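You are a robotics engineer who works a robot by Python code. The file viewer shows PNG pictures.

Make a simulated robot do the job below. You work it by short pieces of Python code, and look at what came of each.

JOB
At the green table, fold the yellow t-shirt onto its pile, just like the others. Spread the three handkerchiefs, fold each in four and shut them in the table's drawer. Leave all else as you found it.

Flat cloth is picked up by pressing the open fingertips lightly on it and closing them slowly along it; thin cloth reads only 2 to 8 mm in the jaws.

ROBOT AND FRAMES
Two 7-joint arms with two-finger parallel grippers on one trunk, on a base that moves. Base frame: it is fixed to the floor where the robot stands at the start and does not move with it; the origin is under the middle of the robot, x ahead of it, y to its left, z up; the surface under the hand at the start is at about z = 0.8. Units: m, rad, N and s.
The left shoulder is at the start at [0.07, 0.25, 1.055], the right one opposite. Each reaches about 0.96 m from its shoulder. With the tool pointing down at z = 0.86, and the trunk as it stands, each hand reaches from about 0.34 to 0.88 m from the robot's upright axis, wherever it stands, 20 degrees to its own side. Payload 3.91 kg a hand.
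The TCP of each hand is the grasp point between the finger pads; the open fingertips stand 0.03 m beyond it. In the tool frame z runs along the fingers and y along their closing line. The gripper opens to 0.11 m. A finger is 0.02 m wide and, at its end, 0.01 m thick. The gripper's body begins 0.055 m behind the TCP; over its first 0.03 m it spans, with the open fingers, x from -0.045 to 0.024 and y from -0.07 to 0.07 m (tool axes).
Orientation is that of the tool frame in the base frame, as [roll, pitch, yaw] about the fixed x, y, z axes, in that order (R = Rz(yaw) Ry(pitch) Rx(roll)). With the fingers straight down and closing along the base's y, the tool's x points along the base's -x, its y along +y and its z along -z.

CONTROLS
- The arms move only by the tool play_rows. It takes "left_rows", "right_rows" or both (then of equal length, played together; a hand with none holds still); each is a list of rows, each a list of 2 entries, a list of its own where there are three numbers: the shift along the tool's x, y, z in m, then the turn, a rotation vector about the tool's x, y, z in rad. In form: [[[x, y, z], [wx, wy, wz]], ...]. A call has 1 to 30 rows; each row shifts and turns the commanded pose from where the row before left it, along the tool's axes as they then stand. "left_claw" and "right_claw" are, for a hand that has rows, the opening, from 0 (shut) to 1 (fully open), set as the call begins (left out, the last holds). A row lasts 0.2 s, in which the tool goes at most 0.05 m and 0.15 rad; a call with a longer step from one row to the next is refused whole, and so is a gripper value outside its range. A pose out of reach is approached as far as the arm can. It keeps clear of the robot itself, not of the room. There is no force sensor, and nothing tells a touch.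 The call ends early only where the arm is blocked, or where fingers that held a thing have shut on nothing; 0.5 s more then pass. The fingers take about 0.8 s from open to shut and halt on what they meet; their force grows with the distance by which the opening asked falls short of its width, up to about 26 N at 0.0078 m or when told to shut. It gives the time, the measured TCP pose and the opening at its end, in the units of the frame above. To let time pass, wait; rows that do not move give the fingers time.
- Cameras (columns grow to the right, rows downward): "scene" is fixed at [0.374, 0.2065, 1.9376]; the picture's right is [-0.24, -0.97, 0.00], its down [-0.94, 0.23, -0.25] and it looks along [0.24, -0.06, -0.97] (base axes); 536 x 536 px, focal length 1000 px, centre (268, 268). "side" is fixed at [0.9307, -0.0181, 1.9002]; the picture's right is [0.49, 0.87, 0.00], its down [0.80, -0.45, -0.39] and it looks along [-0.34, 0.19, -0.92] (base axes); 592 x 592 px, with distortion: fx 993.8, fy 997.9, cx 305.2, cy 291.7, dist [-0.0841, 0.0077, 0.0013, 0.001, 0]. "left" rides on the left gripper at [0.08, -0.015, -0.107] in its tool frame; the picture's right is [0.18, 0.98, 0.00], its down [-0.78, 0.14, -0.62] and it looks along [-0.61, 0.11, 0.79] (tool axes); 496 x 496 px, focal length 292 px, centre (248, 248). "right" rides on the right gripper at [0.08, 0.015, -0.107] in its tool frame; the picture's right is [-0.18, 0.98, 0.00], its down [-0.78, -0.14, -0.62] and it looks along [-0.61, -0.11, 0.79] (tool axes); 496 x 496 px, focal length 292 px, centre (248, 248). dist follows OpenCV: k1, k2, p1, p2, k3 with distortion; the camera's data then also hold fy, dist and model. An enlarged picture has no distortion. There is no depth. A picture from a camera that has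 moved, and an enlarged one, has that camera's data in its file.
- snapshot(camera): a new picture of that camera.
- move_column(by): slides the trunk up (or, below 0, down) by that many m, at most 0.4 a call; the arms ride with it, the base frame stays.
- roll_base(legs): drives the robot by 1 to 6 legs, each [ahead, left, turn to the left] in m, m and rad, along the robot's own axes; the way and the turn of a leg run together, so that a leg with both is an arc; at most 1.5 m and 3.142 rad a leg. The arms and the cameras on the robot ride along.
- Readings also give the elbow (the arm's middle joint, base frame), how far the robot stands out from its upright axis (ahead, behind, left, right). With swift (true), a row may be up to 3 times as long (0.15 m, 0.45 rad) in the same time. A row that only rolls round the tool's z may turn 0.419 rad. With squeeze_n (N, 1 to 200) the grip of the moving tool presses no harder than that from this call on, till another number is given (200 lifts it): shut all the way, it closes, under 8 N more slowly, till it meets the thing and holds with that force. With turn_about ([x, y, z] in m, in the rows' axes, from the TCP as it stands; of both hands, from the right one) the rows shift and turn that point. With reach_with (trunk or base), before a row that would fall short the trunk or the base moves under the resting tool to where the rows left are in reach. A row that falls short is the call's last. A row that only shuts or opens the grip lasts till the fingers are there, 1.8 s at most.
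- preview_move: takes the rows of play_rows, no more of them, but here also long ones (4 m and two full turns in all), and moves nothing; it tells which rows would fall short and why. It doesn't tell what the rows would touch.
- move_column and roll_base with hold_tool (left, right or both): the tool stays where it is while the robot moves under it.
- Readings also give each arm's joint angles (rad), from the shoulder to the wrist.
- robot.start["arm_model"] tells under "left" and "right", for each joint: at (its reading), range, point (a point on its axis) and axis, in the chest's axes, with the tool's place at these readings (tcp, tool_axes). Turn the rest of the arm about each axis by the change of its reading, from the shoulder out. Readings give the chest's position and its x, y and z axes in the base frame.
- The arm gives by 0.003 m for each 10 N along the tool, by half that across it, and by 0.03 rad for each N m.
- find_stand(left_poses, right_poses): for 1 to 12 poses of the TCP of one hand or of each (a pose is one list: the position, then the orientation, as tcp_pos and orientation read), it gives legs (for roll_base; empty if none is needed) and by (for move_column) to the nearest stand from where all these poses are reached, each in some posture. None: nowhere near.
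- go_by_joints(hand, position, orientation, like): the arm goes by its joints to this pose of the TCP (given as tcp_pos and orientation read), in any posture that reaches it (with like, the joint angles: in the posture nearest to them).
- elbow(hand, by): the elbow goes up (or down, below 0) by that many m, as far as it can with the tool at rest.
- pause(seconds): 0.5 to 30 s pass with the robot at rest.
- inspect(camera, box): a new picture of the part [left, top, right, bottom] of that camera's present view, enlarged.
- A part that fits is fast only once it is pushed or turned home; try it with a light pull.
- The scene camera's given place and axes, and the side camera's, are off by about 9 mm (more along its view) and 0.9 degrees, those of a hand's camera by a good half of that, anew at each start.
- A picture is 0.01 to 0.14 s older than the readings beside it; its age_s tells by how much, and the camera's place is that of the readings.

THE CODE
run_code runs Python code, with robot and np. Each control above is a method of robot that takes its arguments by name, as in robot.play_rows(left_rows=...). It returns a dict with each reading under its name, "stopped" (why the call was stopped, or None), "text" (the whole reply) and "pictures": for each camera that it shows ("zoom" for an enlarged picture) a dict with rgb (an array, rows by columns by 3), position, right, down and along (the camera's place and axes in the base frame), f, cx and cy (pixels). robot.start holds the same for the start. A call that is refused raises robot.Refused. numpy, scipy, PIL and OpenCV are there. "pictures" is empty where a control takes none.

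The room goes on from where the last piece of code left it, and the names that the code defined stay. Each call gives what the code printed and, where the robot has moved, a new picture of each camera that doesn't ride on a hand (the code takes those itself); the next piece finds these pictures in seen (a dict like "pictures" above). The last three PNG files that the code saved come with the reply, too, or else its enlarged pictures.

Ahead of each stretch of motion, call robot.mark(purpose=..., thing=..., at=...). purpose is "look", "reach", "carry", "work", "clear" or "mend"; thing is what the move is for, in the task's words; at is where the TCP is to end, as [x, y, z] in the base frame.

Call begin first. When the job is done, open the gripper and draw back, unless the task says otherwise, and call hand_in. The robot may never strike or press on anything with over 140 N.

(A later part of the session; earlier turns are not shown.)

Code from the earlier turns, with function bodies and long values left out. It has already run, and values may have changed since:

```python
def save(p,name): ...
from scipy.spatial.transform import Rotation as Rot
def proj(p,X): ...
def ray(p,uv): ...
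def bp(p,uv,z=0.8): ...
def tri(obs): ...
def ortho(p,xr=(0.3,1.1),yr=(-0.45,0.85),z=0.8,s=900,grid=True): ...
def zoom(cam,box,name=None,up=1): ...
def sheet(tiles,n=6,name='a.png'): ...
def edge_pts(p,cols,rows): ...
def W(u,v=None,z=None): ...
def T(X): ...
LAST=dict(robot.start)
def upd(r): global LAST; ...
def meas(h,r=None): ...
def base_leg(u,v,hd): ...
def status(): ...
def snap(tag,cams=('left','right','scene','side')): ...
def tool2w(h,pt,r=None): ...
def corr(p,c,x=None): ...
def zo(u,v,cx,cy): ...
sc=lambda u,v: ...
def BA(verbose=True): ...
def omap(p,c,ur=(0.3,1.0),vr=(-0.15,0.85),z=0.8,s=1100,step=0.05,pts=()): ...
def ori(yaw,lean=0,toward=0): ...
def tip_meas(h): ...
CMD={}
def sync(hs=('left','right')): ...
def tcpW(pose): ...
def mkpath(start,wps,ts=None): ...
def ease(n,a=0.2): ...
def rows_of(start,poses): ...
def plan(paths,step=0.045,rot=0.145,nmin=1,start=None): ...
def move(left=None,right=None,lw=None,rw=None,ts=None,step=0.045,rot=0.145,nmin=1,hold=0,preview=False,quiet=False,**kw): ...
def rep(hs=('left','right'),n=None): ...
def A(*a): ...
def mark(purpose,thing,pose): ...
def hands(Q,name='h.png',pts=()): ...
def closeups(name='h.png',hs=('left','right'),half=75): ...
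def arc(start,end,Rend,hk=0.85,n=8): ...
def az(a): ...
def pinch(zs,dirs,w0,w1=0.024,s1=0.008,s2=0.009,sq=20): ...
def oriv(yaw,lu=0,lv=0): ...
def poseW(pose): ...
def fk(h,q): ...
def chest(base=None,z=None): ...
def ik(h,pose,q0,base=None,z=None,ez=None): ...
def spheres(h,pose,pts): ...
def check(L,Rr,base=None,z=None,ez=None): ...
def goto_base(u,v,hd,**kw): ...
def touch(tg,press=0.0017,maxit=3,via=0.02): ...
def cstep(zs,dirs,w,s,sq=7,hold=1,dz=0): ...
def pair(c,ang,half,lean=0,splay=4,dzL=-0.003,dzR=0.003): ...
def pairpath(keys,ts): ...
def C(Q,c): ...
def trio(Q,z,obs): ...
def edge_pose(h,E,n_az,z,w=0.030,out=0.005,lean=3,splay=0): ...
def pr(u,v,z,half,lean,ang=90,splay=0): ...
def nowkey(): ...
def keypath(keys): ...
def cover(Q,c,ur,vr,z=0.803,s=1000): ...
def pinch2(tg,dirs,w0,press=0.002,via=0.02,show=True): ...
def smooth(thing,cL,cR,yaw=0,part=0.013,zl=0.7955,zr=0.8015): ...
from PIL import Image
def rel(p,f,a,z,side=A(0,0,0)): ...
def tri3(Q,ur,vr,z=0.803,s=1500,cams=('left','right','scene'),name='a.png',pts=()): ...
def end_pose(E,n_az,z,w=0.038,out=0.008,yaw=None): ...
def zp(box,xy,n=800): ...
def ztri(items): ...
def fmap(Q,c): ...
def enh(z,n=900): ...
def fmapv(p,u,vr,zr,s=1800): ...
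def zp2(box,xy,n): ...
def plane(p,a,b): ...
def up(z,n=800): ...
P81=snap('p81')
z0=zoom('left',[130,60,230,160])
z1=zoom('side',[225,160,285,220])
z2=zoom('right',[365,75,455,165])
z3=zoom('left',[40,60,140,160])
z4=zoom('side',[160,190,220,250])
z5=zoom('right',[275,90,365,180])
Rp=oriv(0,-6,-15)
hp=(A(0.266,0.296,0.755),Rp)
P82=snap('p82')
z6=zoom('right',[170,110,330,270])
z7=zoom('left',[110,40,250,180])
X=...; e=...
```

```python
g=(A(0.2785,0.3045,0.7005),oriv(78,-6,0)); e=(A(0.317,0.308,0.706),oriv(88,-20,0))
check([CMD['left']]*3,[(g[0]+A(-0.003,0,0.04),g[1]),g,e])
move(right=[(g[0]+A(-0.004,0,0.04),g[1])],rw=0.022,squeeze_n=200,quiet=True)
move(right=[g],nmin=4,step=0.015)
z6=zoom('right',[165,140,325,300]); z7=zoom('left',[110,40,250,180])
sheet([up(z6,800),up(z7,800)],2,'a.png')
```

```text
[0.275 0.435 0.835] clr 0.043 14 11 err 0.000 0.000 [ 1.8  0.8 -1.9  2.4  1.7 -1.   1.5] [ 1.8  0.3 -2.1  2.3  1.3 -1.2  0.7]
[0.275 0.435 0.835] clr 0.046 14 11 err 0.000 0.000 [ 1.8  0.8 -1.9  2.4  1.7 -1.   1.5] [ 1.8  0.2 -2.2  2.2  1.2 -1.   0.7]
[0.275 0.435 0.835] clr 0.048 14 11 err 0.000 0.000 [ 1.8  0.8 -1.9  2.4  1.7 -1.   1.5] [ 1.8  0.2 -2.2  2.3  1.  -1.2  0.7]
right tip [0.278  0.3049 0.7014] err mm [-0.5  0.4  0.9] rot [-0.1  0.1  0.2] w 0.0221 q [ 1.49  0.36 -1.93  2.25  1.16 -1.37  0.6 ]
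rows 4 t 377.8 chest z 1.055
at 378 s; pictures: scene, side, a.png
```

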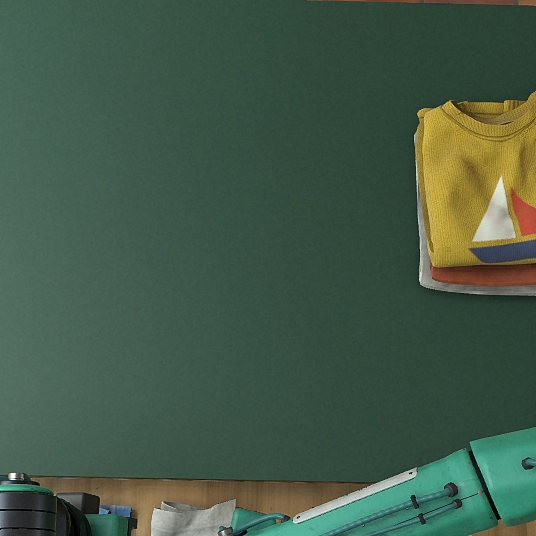

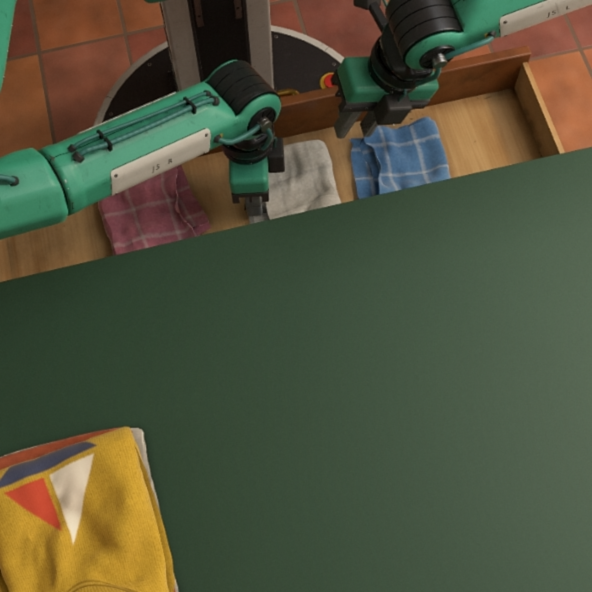

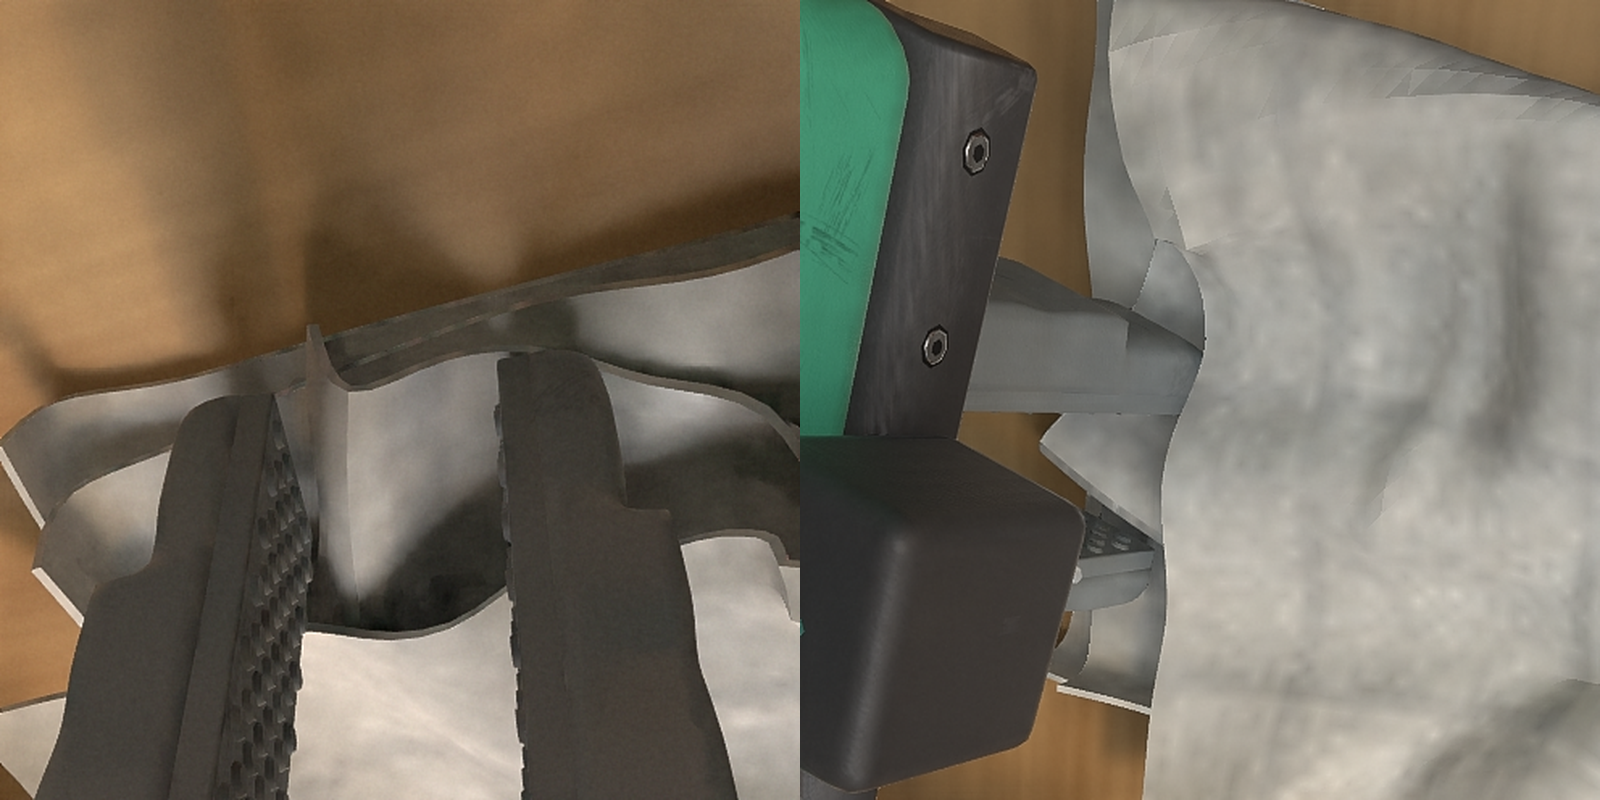

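```python
p=CMD['right'][0].copy()
move(right=[(p+az(-8)*0.008+A(0,-0.001,0),oriv(78,-8,0))],rw=0.0,nmin=2,hold=3,squeeze_n=20)
z6=zoom('right',[165,140,325,300]); z7=zoom('left',[110,40,250,180]); t0=[up(z6,700),up(z7,700)]
if LAST['right_grip_width']>0.001:
    move(right=[(A(0.314,0.306,0.706),oriv(88,-19,0))],nmin=5,step=0.012)
    z6=zoom('right',[125,100,365,340]); z7=zoom('left',[110,20,320,230]); t0+=[up(z6,700),up(z7,700)]
sheet(t0,2,'a.png')
```

```text
right tip [0.2859 0.3029 0.7011] err mm [-0.6  0.5  0.6] rot [-0.2  0.   0.2] w 0.0021 q [ 1.49  0.37 -1.94  2.25  1.13 -1.37  0.6 ]
rows 5 t 378.9 chest z 1.055
right tip [0.313  0.3068 0.7066] err mm [-1.   0.8  0.6] rot [ 0.2 -0.   0. ] w 0.0021 q [ 1.54  0.32 -2.01  2.27  0.94 -1.4   0.55]
rows 5 t 380.4 chest z 1.0569
at 380 s; pictures: scene, side, a.png
```

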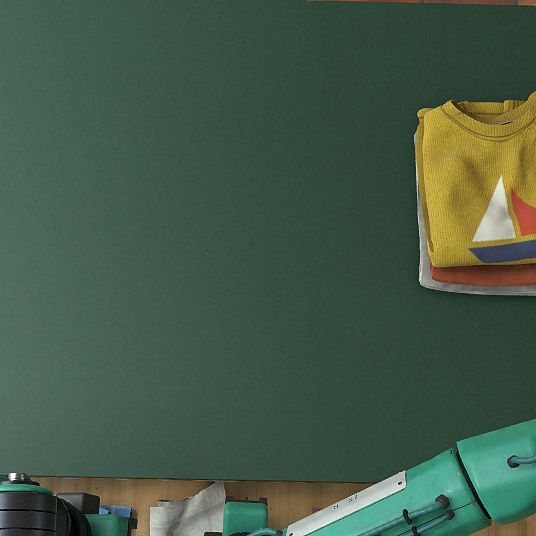

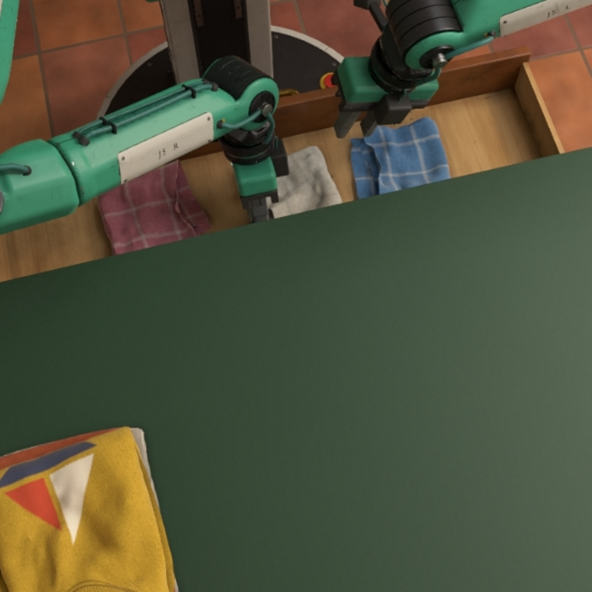

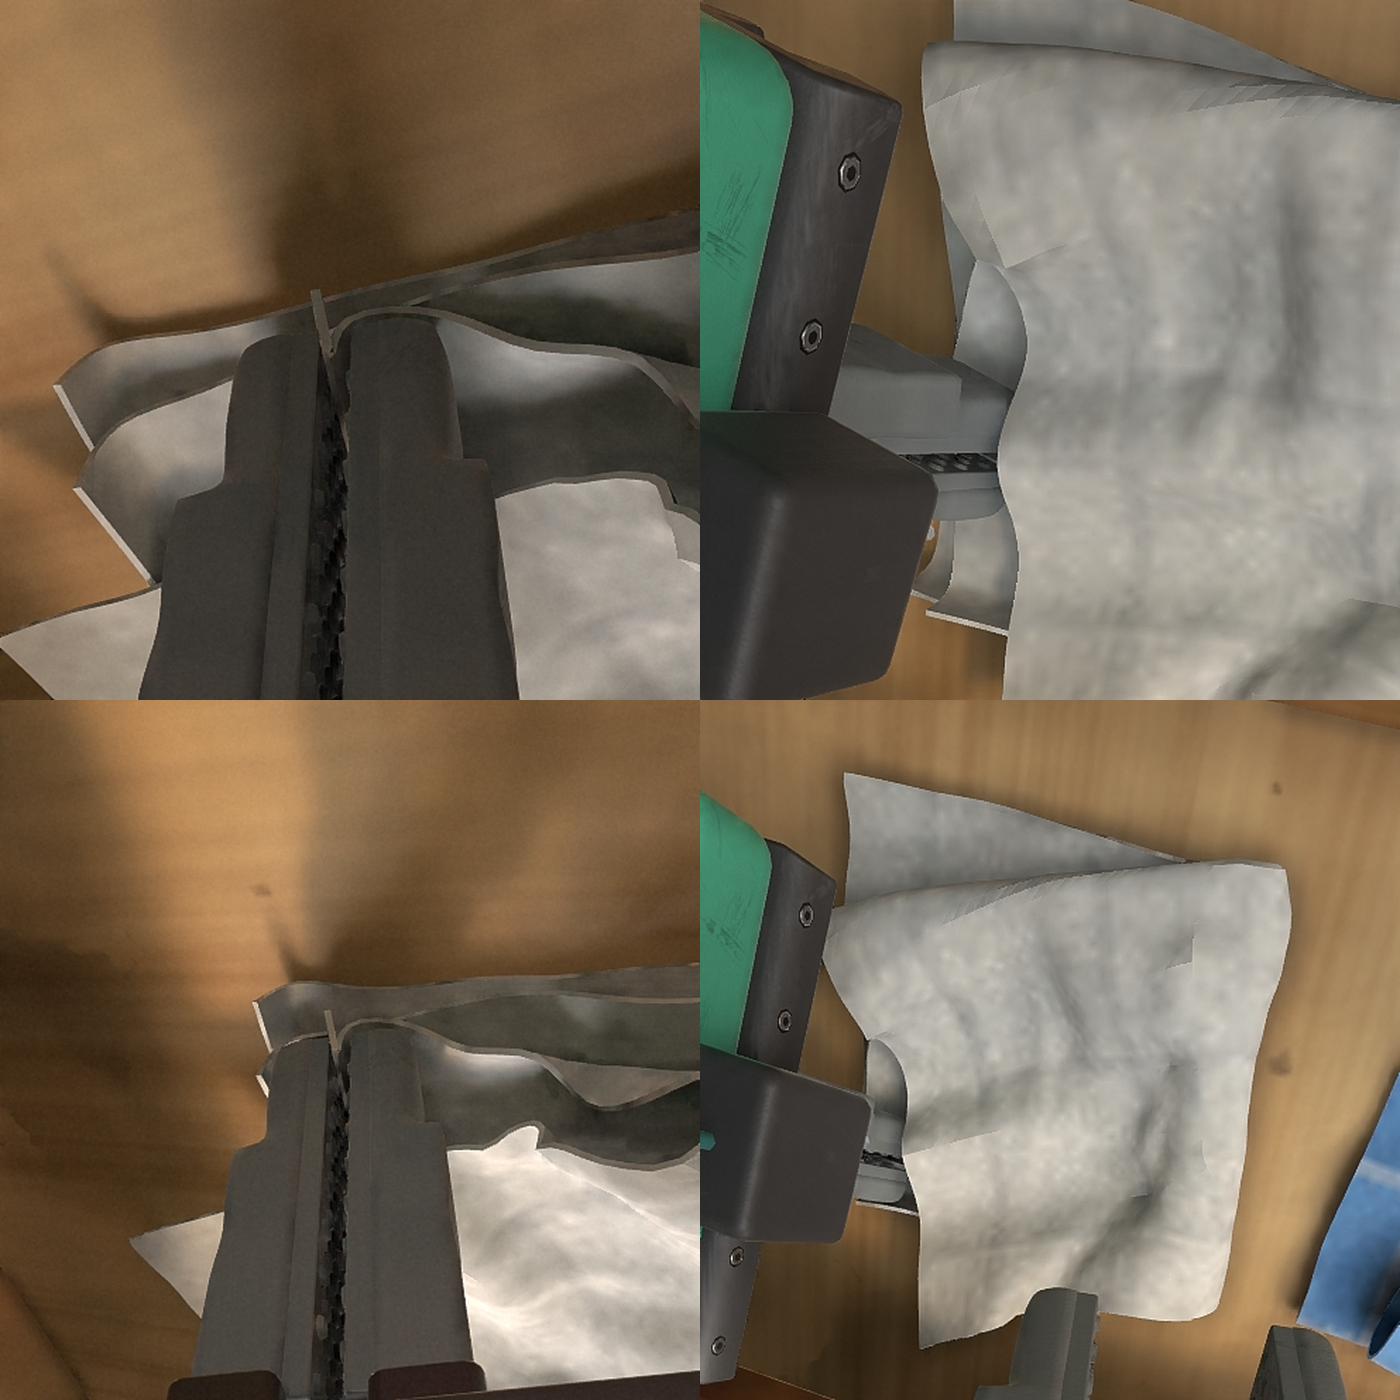

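```python
status()
```

```text
left uvz [0.277  0.4454 0.8629] x [-1.    0.02  0.09] z [-0.09 -0.31 -0.95] w 0.0256 q [1.85, 0.798, -1.916, 2.398, 1.7, -1.019, 1.522] elb [0.27 0.86 1.13]
right uvz [0.3032 0.3067 0.735 ] x [-0.03 -1.   -0.01] z [ 0.33  0.   -0.95] w 0.0021 q [1.543, 0.321, -2.009, 2.271, 0.941, -1.403, 0.548] elb [ 0.37 -0.02  1.04]
base [-0.084  0.342] -0.1 chest z 1.0569 t 380.4 stopped None
at 380 s; pictures: none, as the robot has not moved
```

```python
P83=snap('white look')
hands(P83,'h.png')
t1=omap(P83['scene'],'scene',ur=(0.15,0.42),vr=(0.05,0.65),z=0.695,s=1800)
t2=omap(P83['left'],'left',ur=(0.15,0.42),vr=(0.05,0.65),z=0.695,s=1800)
t3=omap(P83['right'],'right',ur=(0.15,0.42),vr=(0.05,0.65),z=0.695,s=1800)
sheet([t1,t2,t3],1,'a.png')
sheet([Image.fromarray(P83['scene']['rgb']).resize((800,800)),Image.fromarray(P83['side']['rgb']).resize((800,800))],2,'b.png')
```

```text
at 380 s; pictures: h.png, a.png, b.png
```

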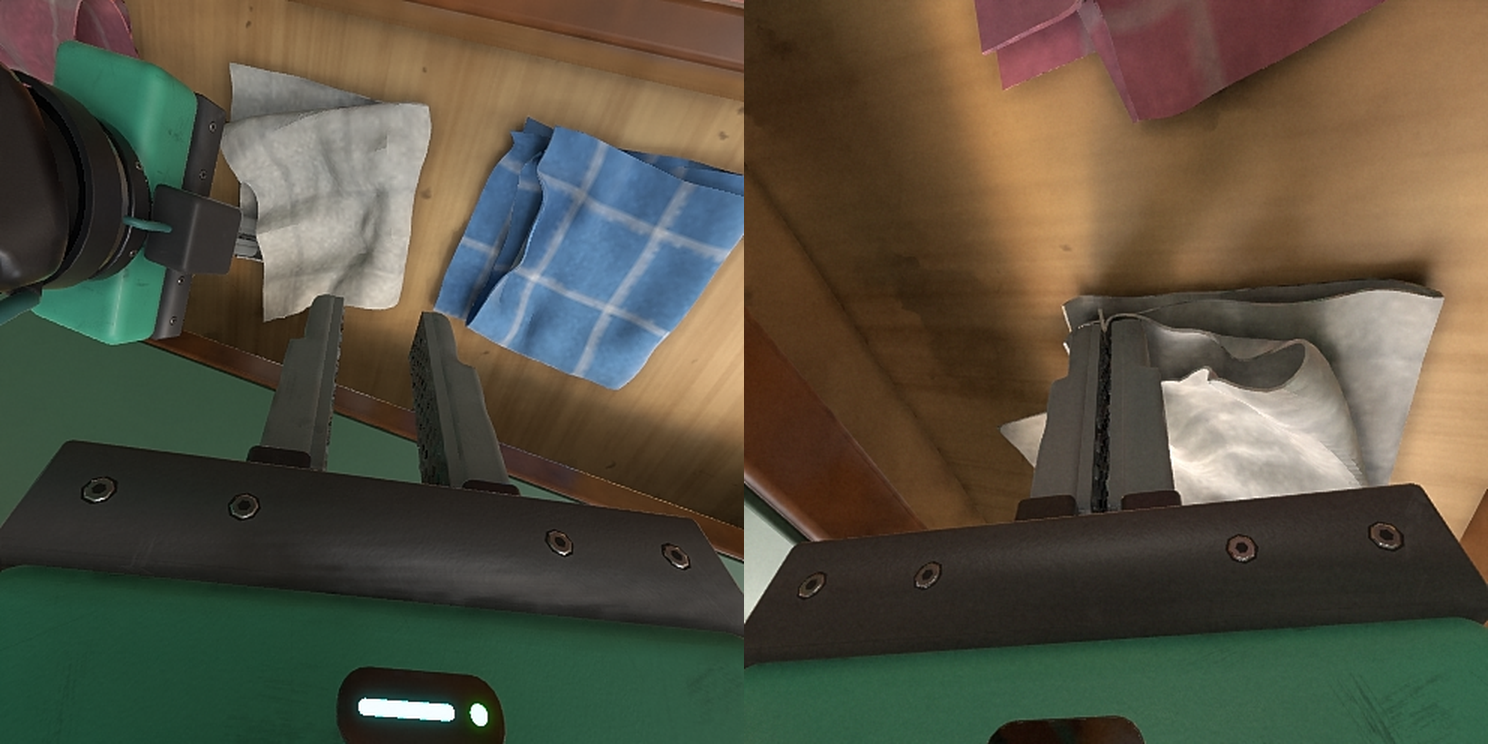

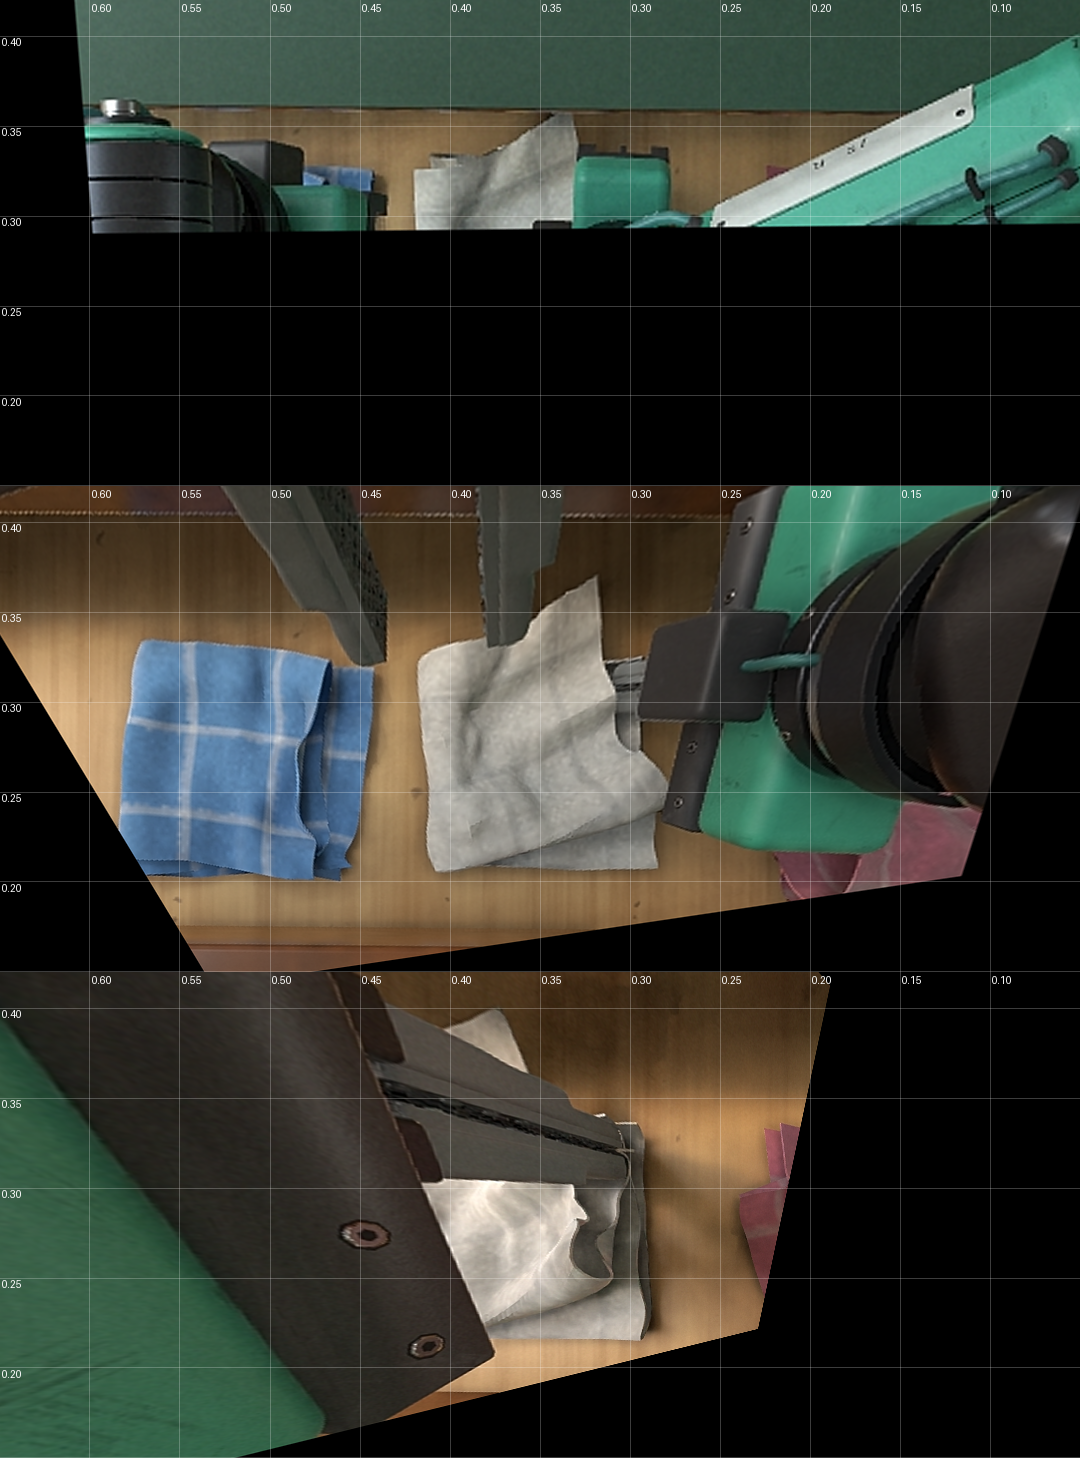

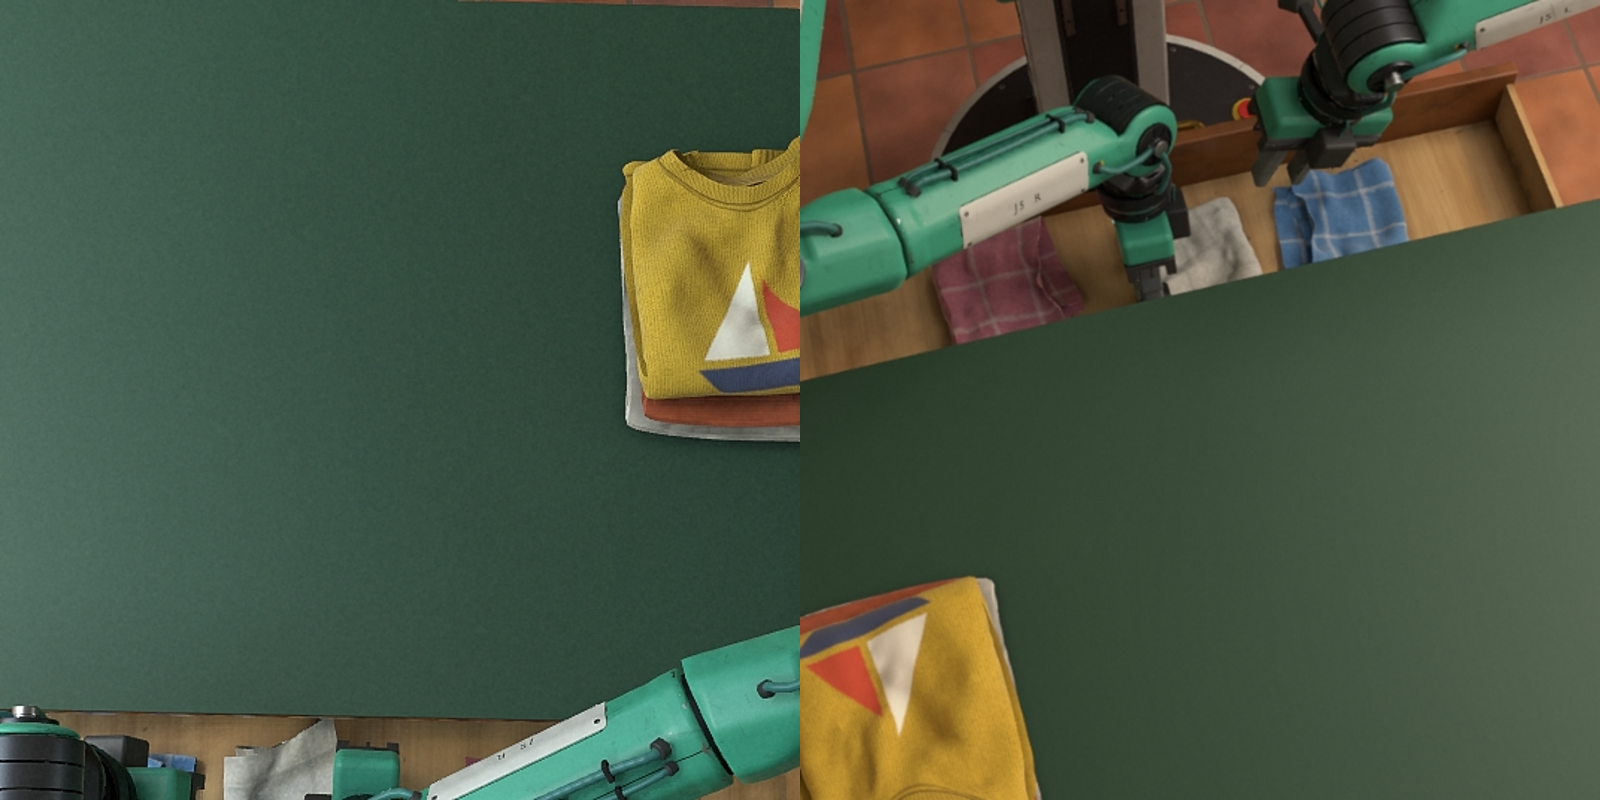

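```python
zl=zoom('left',[120,20,320,220],'a.png',2)
zr=zoom('right',[150,160,490,400],'b.png',2)
zs=zoom('scene',[130,460,230,536],'c.png',1.5)
print(zl['rgb'].shape,zr['rgb'].shape,zs['rgb'].shape)
```

```text
(496, 496, 3) (496, 496, 3) (536, 536, 3)
at 380 s; pictures: a.png, b.png, c.png
```

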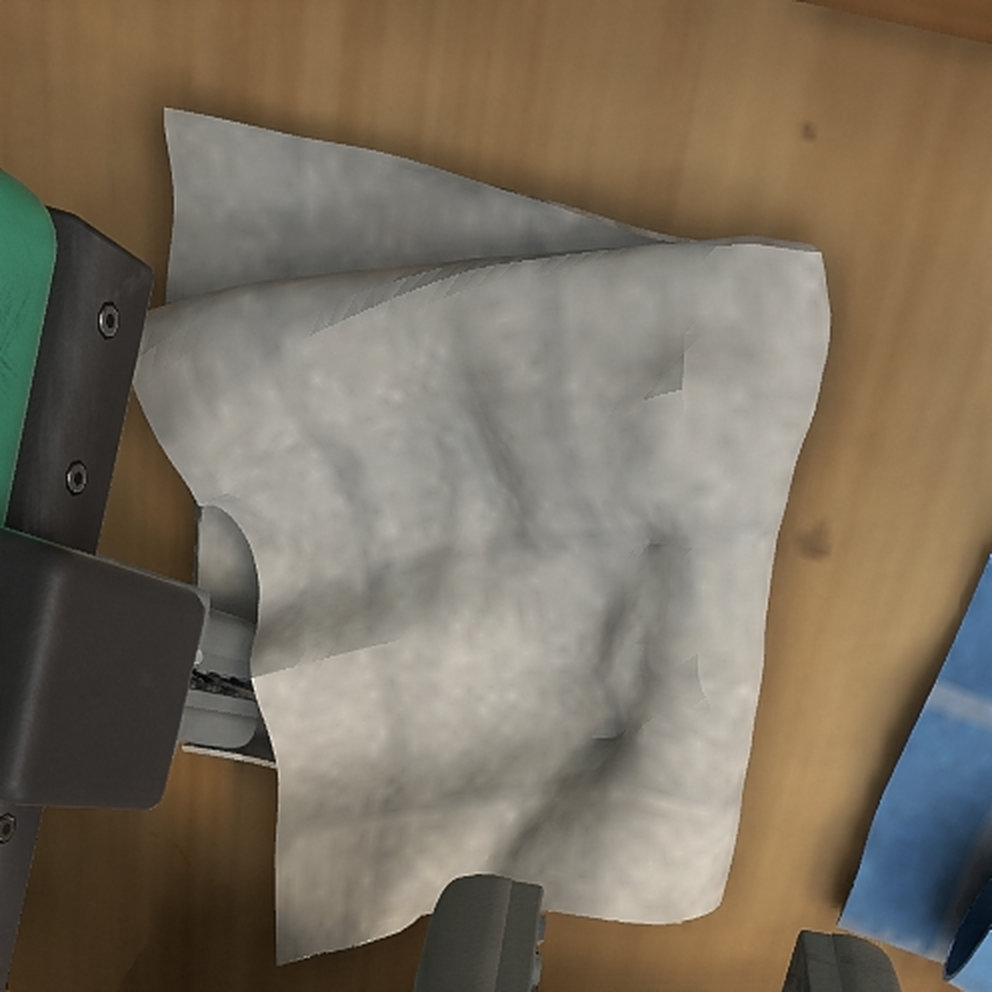

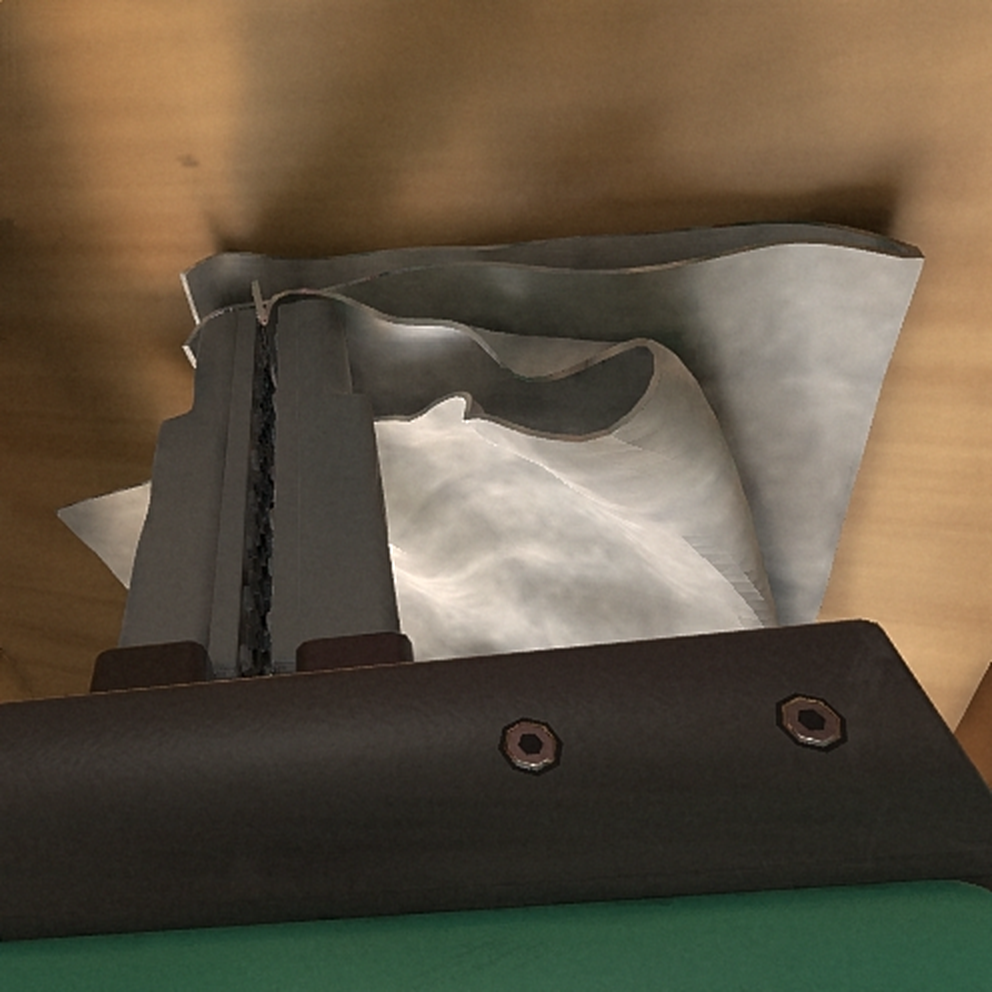

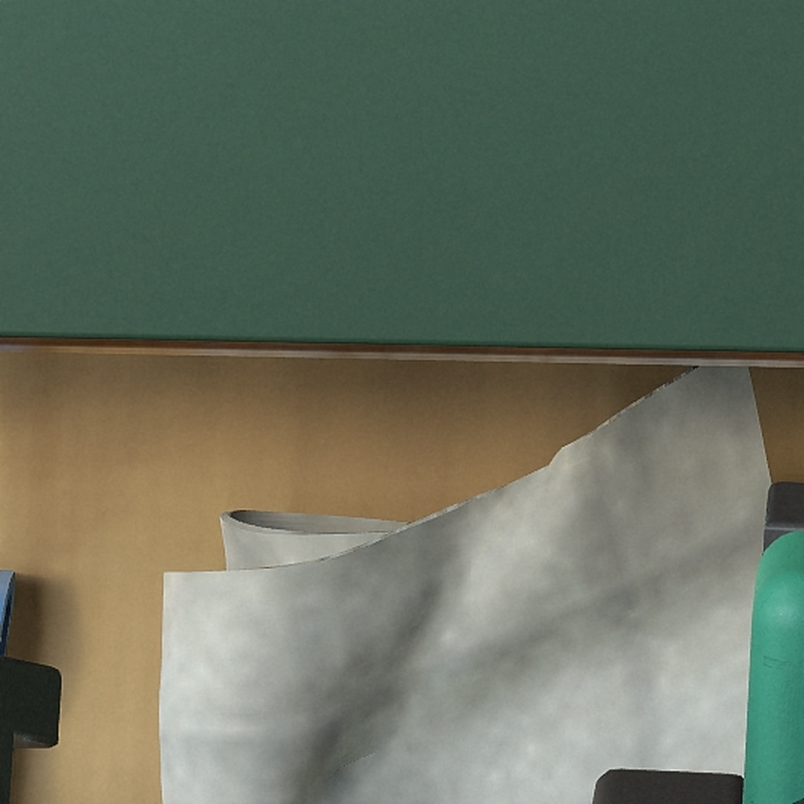

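```python
print('outer corner',ztri([(zl,'left',(277,964),992),(zr,'right',(57,513),992)]))
print('bottom near right',ztri([(zl,'left',(165,108),992),(zr,'right',(922,258),992)]))
print('spike',ztri([(zl,'left',(251,678),992),(zr,'right',(465,398),992)]))
print('bottom far',ztri([(zl,'left',(183,748),992),(zr,'right',(183,275),992)]))
zd=zoom('side',[240,120,380,260],'a.png',1.6)
print(zd['rgb'].shape)
def onz(z,cam,xy,n,zz):
    p=corr(z,cam); d=ray(p,np.array(xy,float)*z['rgb'].shape[0]/n); X=p['position']+d*(zz-p['position'][2])/d[2]; return T(X).round(4)
for xy in [(163,573),(300,563),(400,525),(500,487),(552,463),(562,447),(620,415),(700,367),(750,367),(222,515)]:
    print(xy,onz(zs,'scene',xy,804,0.705))
for xy in [(277,964),(390,935),(430,912),(545,912),(670,924),(720,905),(822,253),(150,310),(135,380),(200,505),(251,678),(278,765)]:
    print(xy,onz(zl,'left',xy,992,0.70),onz(zl,'left',xy,992,0.72))
```

```text
outer corner (array([0.3563, 0.3327, 0.727 ]), array([0.0047, 0.0047]))
bottom near right (array([0.2126, 0.2903, 0.7009]), array([0.005, 0.005]))
spike (array([0.2896, 0.3164, 0.7087]), array([0.0099, 0.0099]))
bottom far (array([0.3277, 0.2932, 0.6999]), array([0.0045, 0.0045]))
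(592, 592, 3)
(163, 573) [0.3257 0.4192 0.705 ]
(300, 563) [0.3274 0.3988 0.705 ]
(400, 525) [0.3331 0.3841 0.705 ]
(500, 487) [0.3388 0.3693 0.705 ]
(552, 463) [0.3424 0.3616 0.705 ]
(562, 447) [0.3447 0.3602 0.705 ]
(620, 415) [0.3495 0.3516 0.705 ]
(700, 367) [0.3567 0.3398 0.705 ]
(750, 367) [0.3568 0.3323 0.705 ]
(222, 515) [0.3343 0.4107 0.705 ]
(277, 964) [0.3672 0.3213 0.7   ] [0.3553 0.3317 0.72  ]
(390, 935) [0.3507 0.3482 0.7   ] [0.34   0.3566 0.72  ]
(430, 912) [0.3422 0.3569 0.7   ] [0.3321 0.3647 0.72  ]
(545, 912) [0.3338 0.3826 0.7   ] [0.3243 0.3885 0.72  ]
(670, 924) [0.3277 0.4096 0.7   ] [0.3187 0.4135 0.72  ]
(720, 905) [0.3203 0.4188 0.7   ] [0.3119 0.4221 0.72  ]
(822, 253) [0.2063 0.4092 0.7   ] [0.2061 0.4132 0.72  ]
(150, 310) [0.24   0.2857 0.7   ] [0.2374 0.2987 0.72  ]
(135, 380) [0.2526 0.2826 0.7   ] [0.2491 0.2959 0.72  ]
(200, 505) [0.272  0.2975 0.7   ] [0.2671 0.3097 0.72  ]
(251, 678) [0.3032 0.3107 0.7   ] [0.296  0.3219 0.72  ]
(278, 765) [0.32   0.3182 0.7   ] [0.3115 0.3289 0.72  ]
at 380 s; pictures: a.png
```

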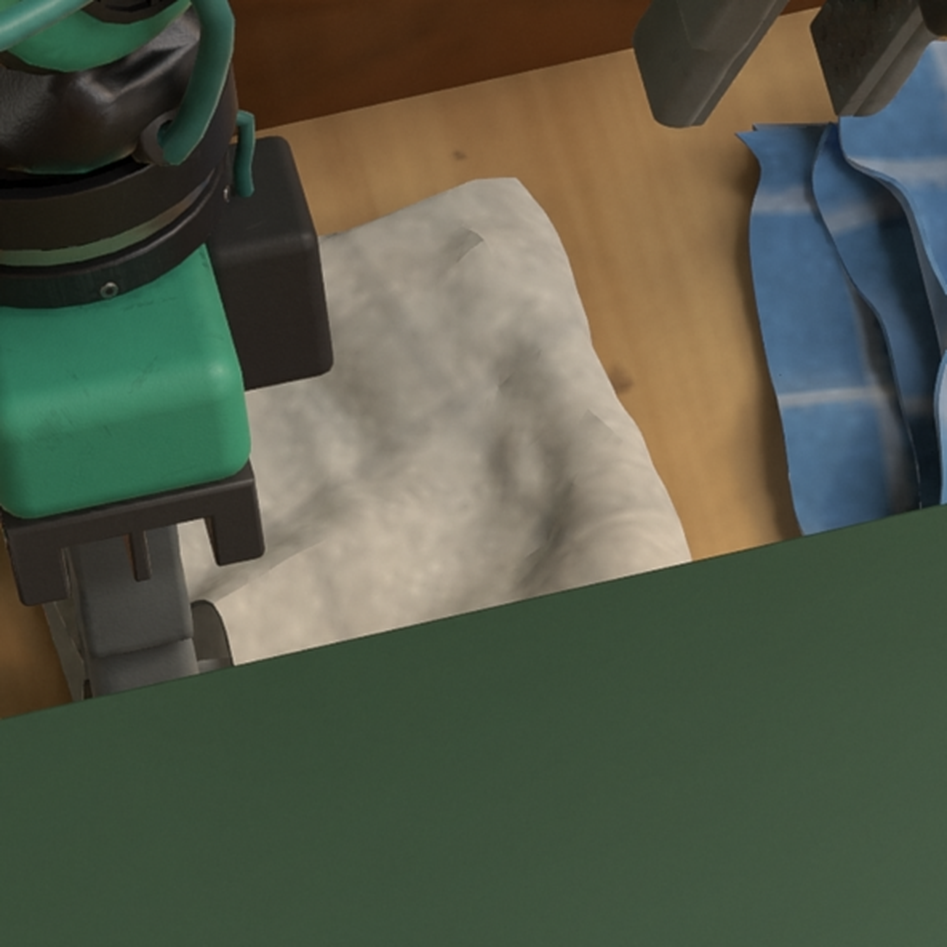

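```python
p0,R0=CMD['right']
tg=(A(0.274,0.325,0.742),oriv(88,-4,0))
mark('mend','white handkerchief',tg)
r=move(right=[(p0+A(0,-0.001,0.002),R0)],rw=0.011,nmin=3,squeeze_n=200,quiet=True)
r=move(right=[(A(0.311,0.301,0.728),oriv(88,-18,0)),(A(0.298,0.306,0.745),oriv(88,-12,0)),tg],step=0.012)
P84=snap('white released'); hands(P84,'h.png')
zl=zoom('left',[120,20,320,220],'a.png',2)
```

```text
right tip [0.274  0.3254 0.742 ] err mm [-0.   0.4 -0. ] rot [ 0.4 -0.1 -0.1] w 0.0107 q [ 1.86  0.38 -2.22  2.36  1.07 -0.74 -0.94]
rows 32 t 390.4 chest z 1.0579
at 390 s; pictures: scene, side, h.png, a.png
```

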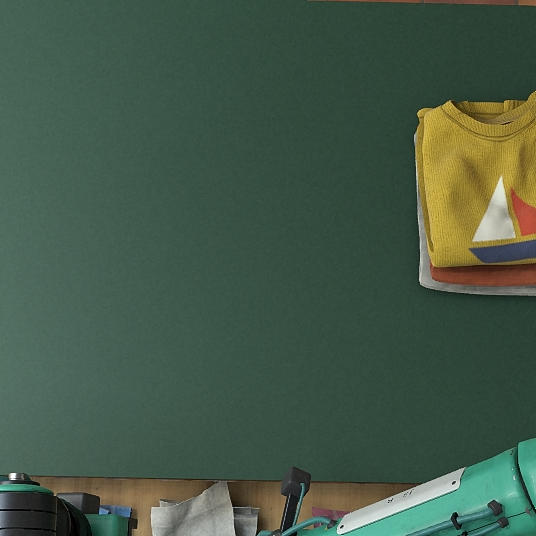

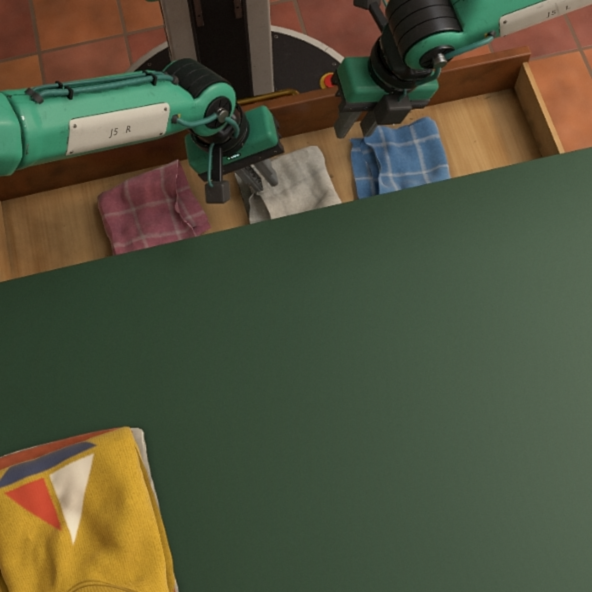

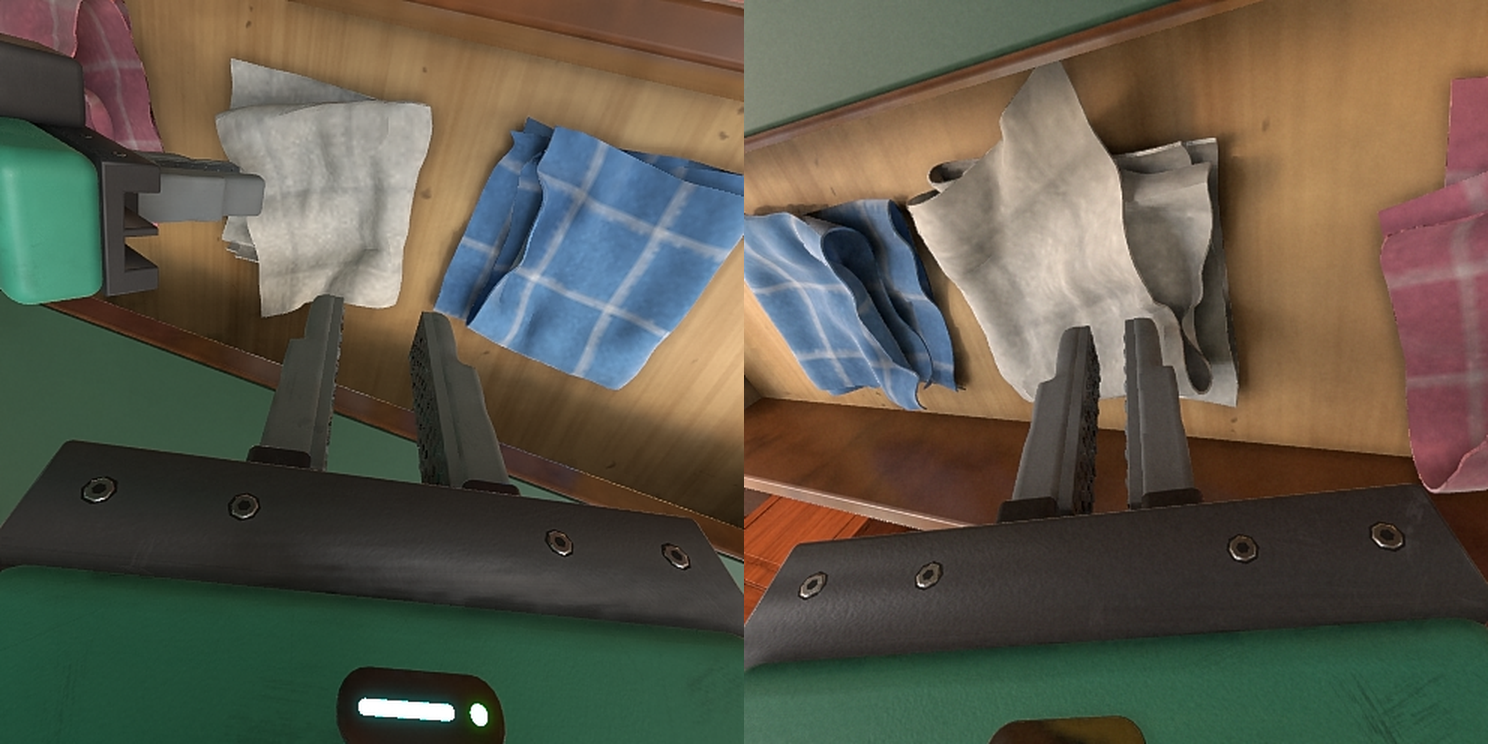

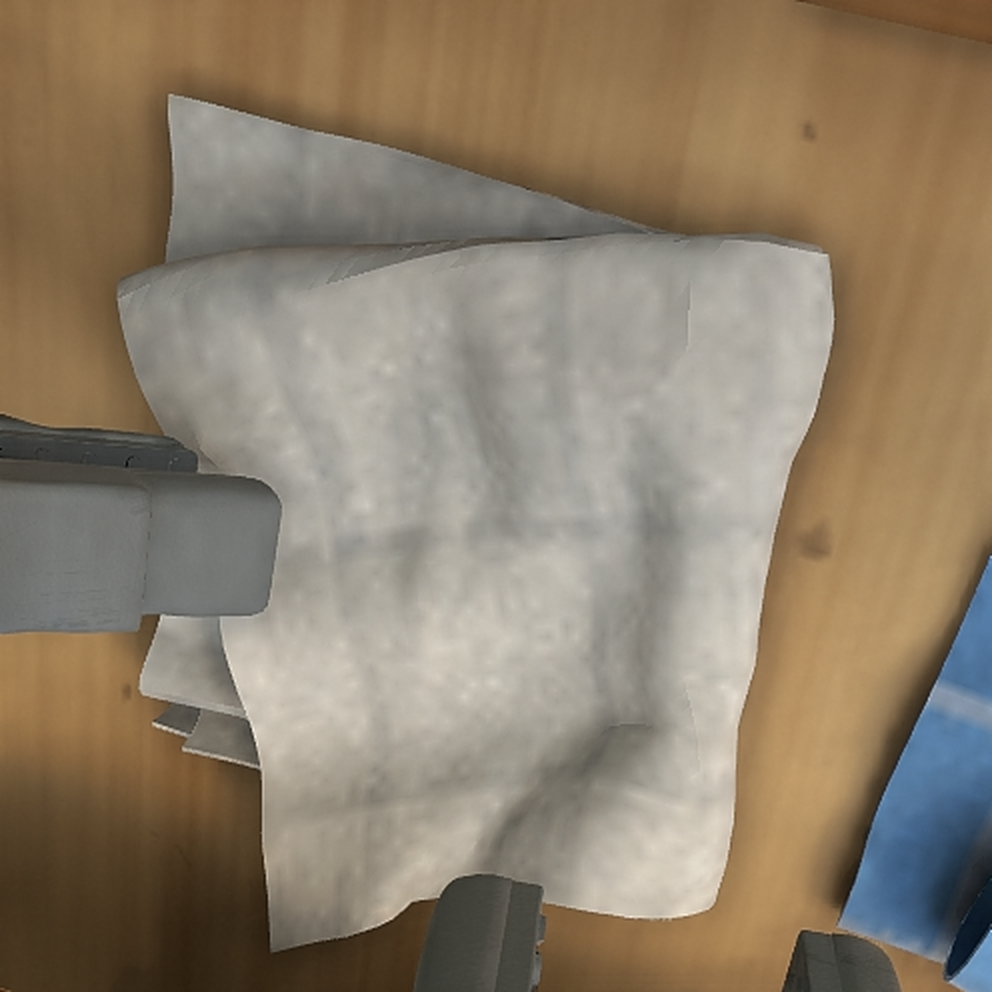

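```python
status()
import types
# globals used by helpers
used={}
for n,f in list(globals().items()):
    if isinstance(f,types.FunctionType) and f.__globals__ is globals():
        for g in f.__code__.co_names:
            if g in globals() and not callable(globals()[g]) and not isinstance(globals()[g],types.ModuleType): used.setdefault(g,[]).append(n)
print(used)
```

```text
left uvz [0.277  0.4453 0.8629] x [-1.    0.02  0.09] z [-0.09 -0.31 -0.95] w 0.0256 q [1.848, 0.798, -1.916, 2.398, 1.698, -1.018, 1.524] elb [0.27 0.86 1.13]
right uvz [0.2716 0.3155 0.7702] x [ 1.   -0.07  0.06] z [ 0.08  0.33 -0.94] w 0.0107 q [1.855, 0.379, -2.222, 2.358, 1.068, -0.74, -0.937] elb [ 0.35 -0.04  1.15]
base [-0.084  0.342] -0.1 chest z 1.0579 t 390.4 stopped None
{'robot': ['zoom', 'snap', 'move', 'mark', 'goto_base'], 'RT': ['W', 'T', 'status', 'omap', 'f', 'fmap', 'fmapv'], 'LAST': ['upd', 'meas', 'base_leg', 'status', 'snap', 'rep', 'pinch', 'chest', 'check', 'goto_base', 'cstep', 'pinch2', 'f'], 'items': ['upd', 'plan', 'trio'], 'TH': ['status', 'chest', 'goto_base', 'f'], 'HIST': ['snap'], 'COR': ['corr', 'BA'], 'OBS': ['BA'], 'FLAT': ['BA'], 'TOBS': ['BA'], 'r_': ['BA', 'mkpath', 'keypath'], 'CAMS': ['BA'], 'x': ['BA', 'ik'], 'R0': ['ori'], 'RTr': ['tip_meas', 'poseW'], 'TIP': ['tip_meas', 'tcpW', 'rows_of', 'ik', 'spheres'], 'CMD': ['sync', 'plan', 'move', 'rep', 'touch', 'pinch', 'goto_base', 'cstep', 'nowkey', 'keypath'], 'keys': ['move'], 'AM': ['fk', 'ik']}
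at 390 s; pictures: none, as the robot has not moved
```

```python
R0=Rot.from_euler('y',180,degrees=True)
print((CMD['left'][1]*oriv(0,5,18).inv()).magnitude(), np.degrees((CMD['right'][1]*oriv(176,-4.5,-19).inv()).magnitude()))
zr=zoom('right',[90,30,350,290],'b.png',2)
```

```text
1.5978057849824567e-16 0.67178939104703
at 390 s; pictures: b.png
```

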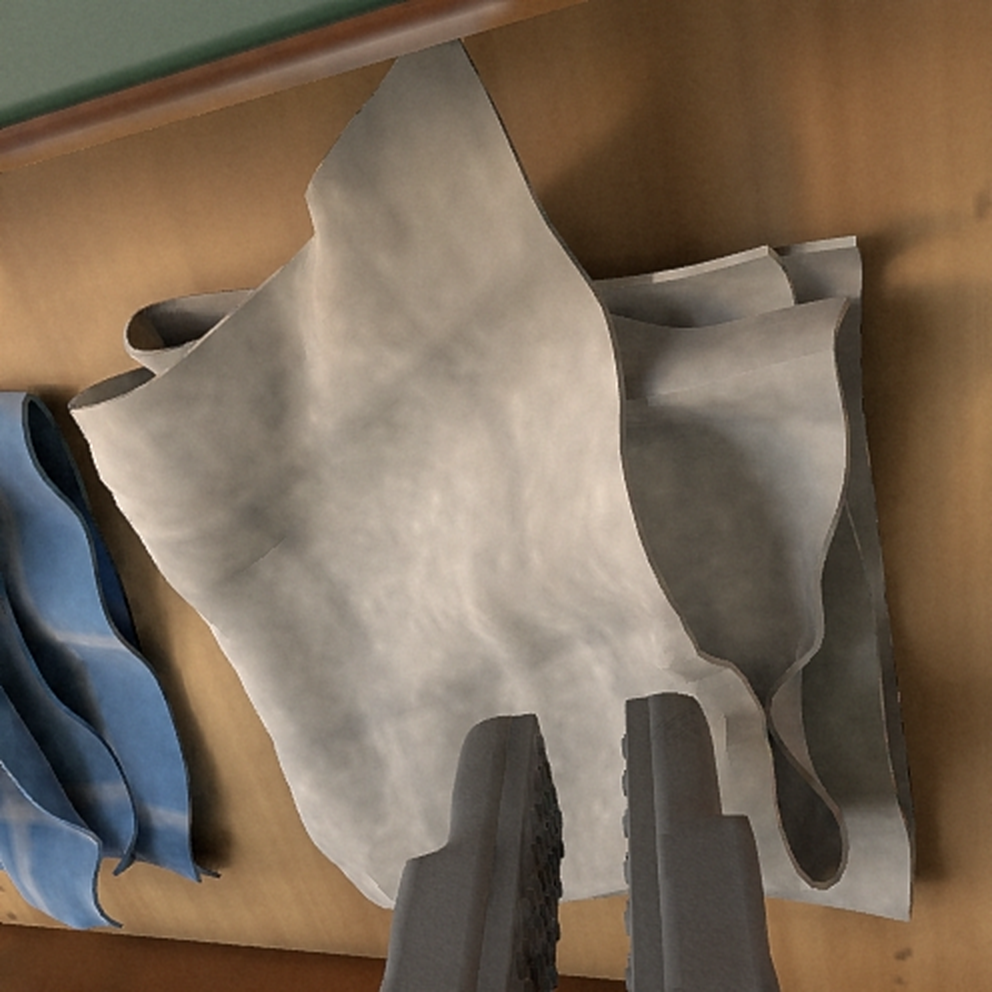

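```python
for n,l,rr in [('inner',(141,690),(850,300)),('b1',(153,724),(856,238)),('b2',(183,750),(768,248)),('U',(118,290),(825,885)),('bnr',(169,95),(910,918)),('notch',(412,900),(307,193)),('farleft',(712,908),(70,407))]:
    print(n,ztri([(zl,'left',l,992),(zr,'right',rr,992)]))
# outer right edge by closest rays
eL=np.array([(272,950),(268,880),(262,800),(258,750),(245,710),(228,660),(221,620)],float)
eR=np.array([(460,40),(490,100),(520,165),(555,235),(600,295),(615,345),(622,400),(625,470),(645,550),(675,615),(700,655),(735,668),(765,705)],float)
def dens(e,k=15): return np.concatenate([np.linspace(e[i],e[i+1],k,endpoint=False) for i in range(len(e)-1)])
for l in eL:
    best=min(((ztri([(zl,'left',l,992),(zr,'right',q,992)]),tuple(q.round())) for q in dens(eR)),key=lambda t:t[0][1][0])
    print(l,best)
```

```text
inner (array([0.3176, 0.289 , 0.701 ]), array([0.0062, 0.0062]))
b1 (array([0.3252, 0.2888, 0.6971]), array([0.0053, 0.0053]))
b2 (array([0.3267, 0.2994, 0.7024]), array([0.0052, 0.0052]))
U (array([0.2376, 0.2978, 0.7234]), array([0.0037, 0.0037]))
bnr (array([0.2085, 0.2898, 0.6956]), array([0.0042, 0.0042]))
notch (array([0.343 , 0.3592, 0.7113]), array([0.0078, 0.0078]))
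farleft (array([0.323 , 0.4211, 0.7101]), array([0.0059, 0.0059]))
[272. 950.] ((array([0.3535, 0.3293, 0.7183]), array([0.0001, 0.0001])), (np.float64(494.0), np.float64(109.0)))
[268. 880.] ((array([0.3388, 0.326 , 0.7159]), array([0., 0.])), (np.float64(555.0), np.float64(235.0)))
[262. 800.] ((array([0.3231, 0.322 , 0.7129]), array([0.0001, 0.0001])), (np.float64(616.0), np.float64(352.0)))
[258. 750.] ((array([0.3114, 0.3222, 0.7162]), array([0., 0.])), (np.float64(624.0), np.float64(447.0)))
[245. 710.] ((array([0.3025, 0.3208, 0.72  ]), array([0.0001, 0.0001])), (np.float64(637.0), np.float64(518.0)))
[228. 660.] ((array([0.2931, 0.3181, 0.7223]), array([0.0001, 0.0001])), (np.float64(661.0), np.float64(585.0)))
[221. 620.] ((array([0.2861, 0.3161, 0.722 ]), array([0.0001, 0.0001])), (np.float64(683.0), np.float64(628.0)))
at 390 s; pictures: none, as the robot has not moved
```

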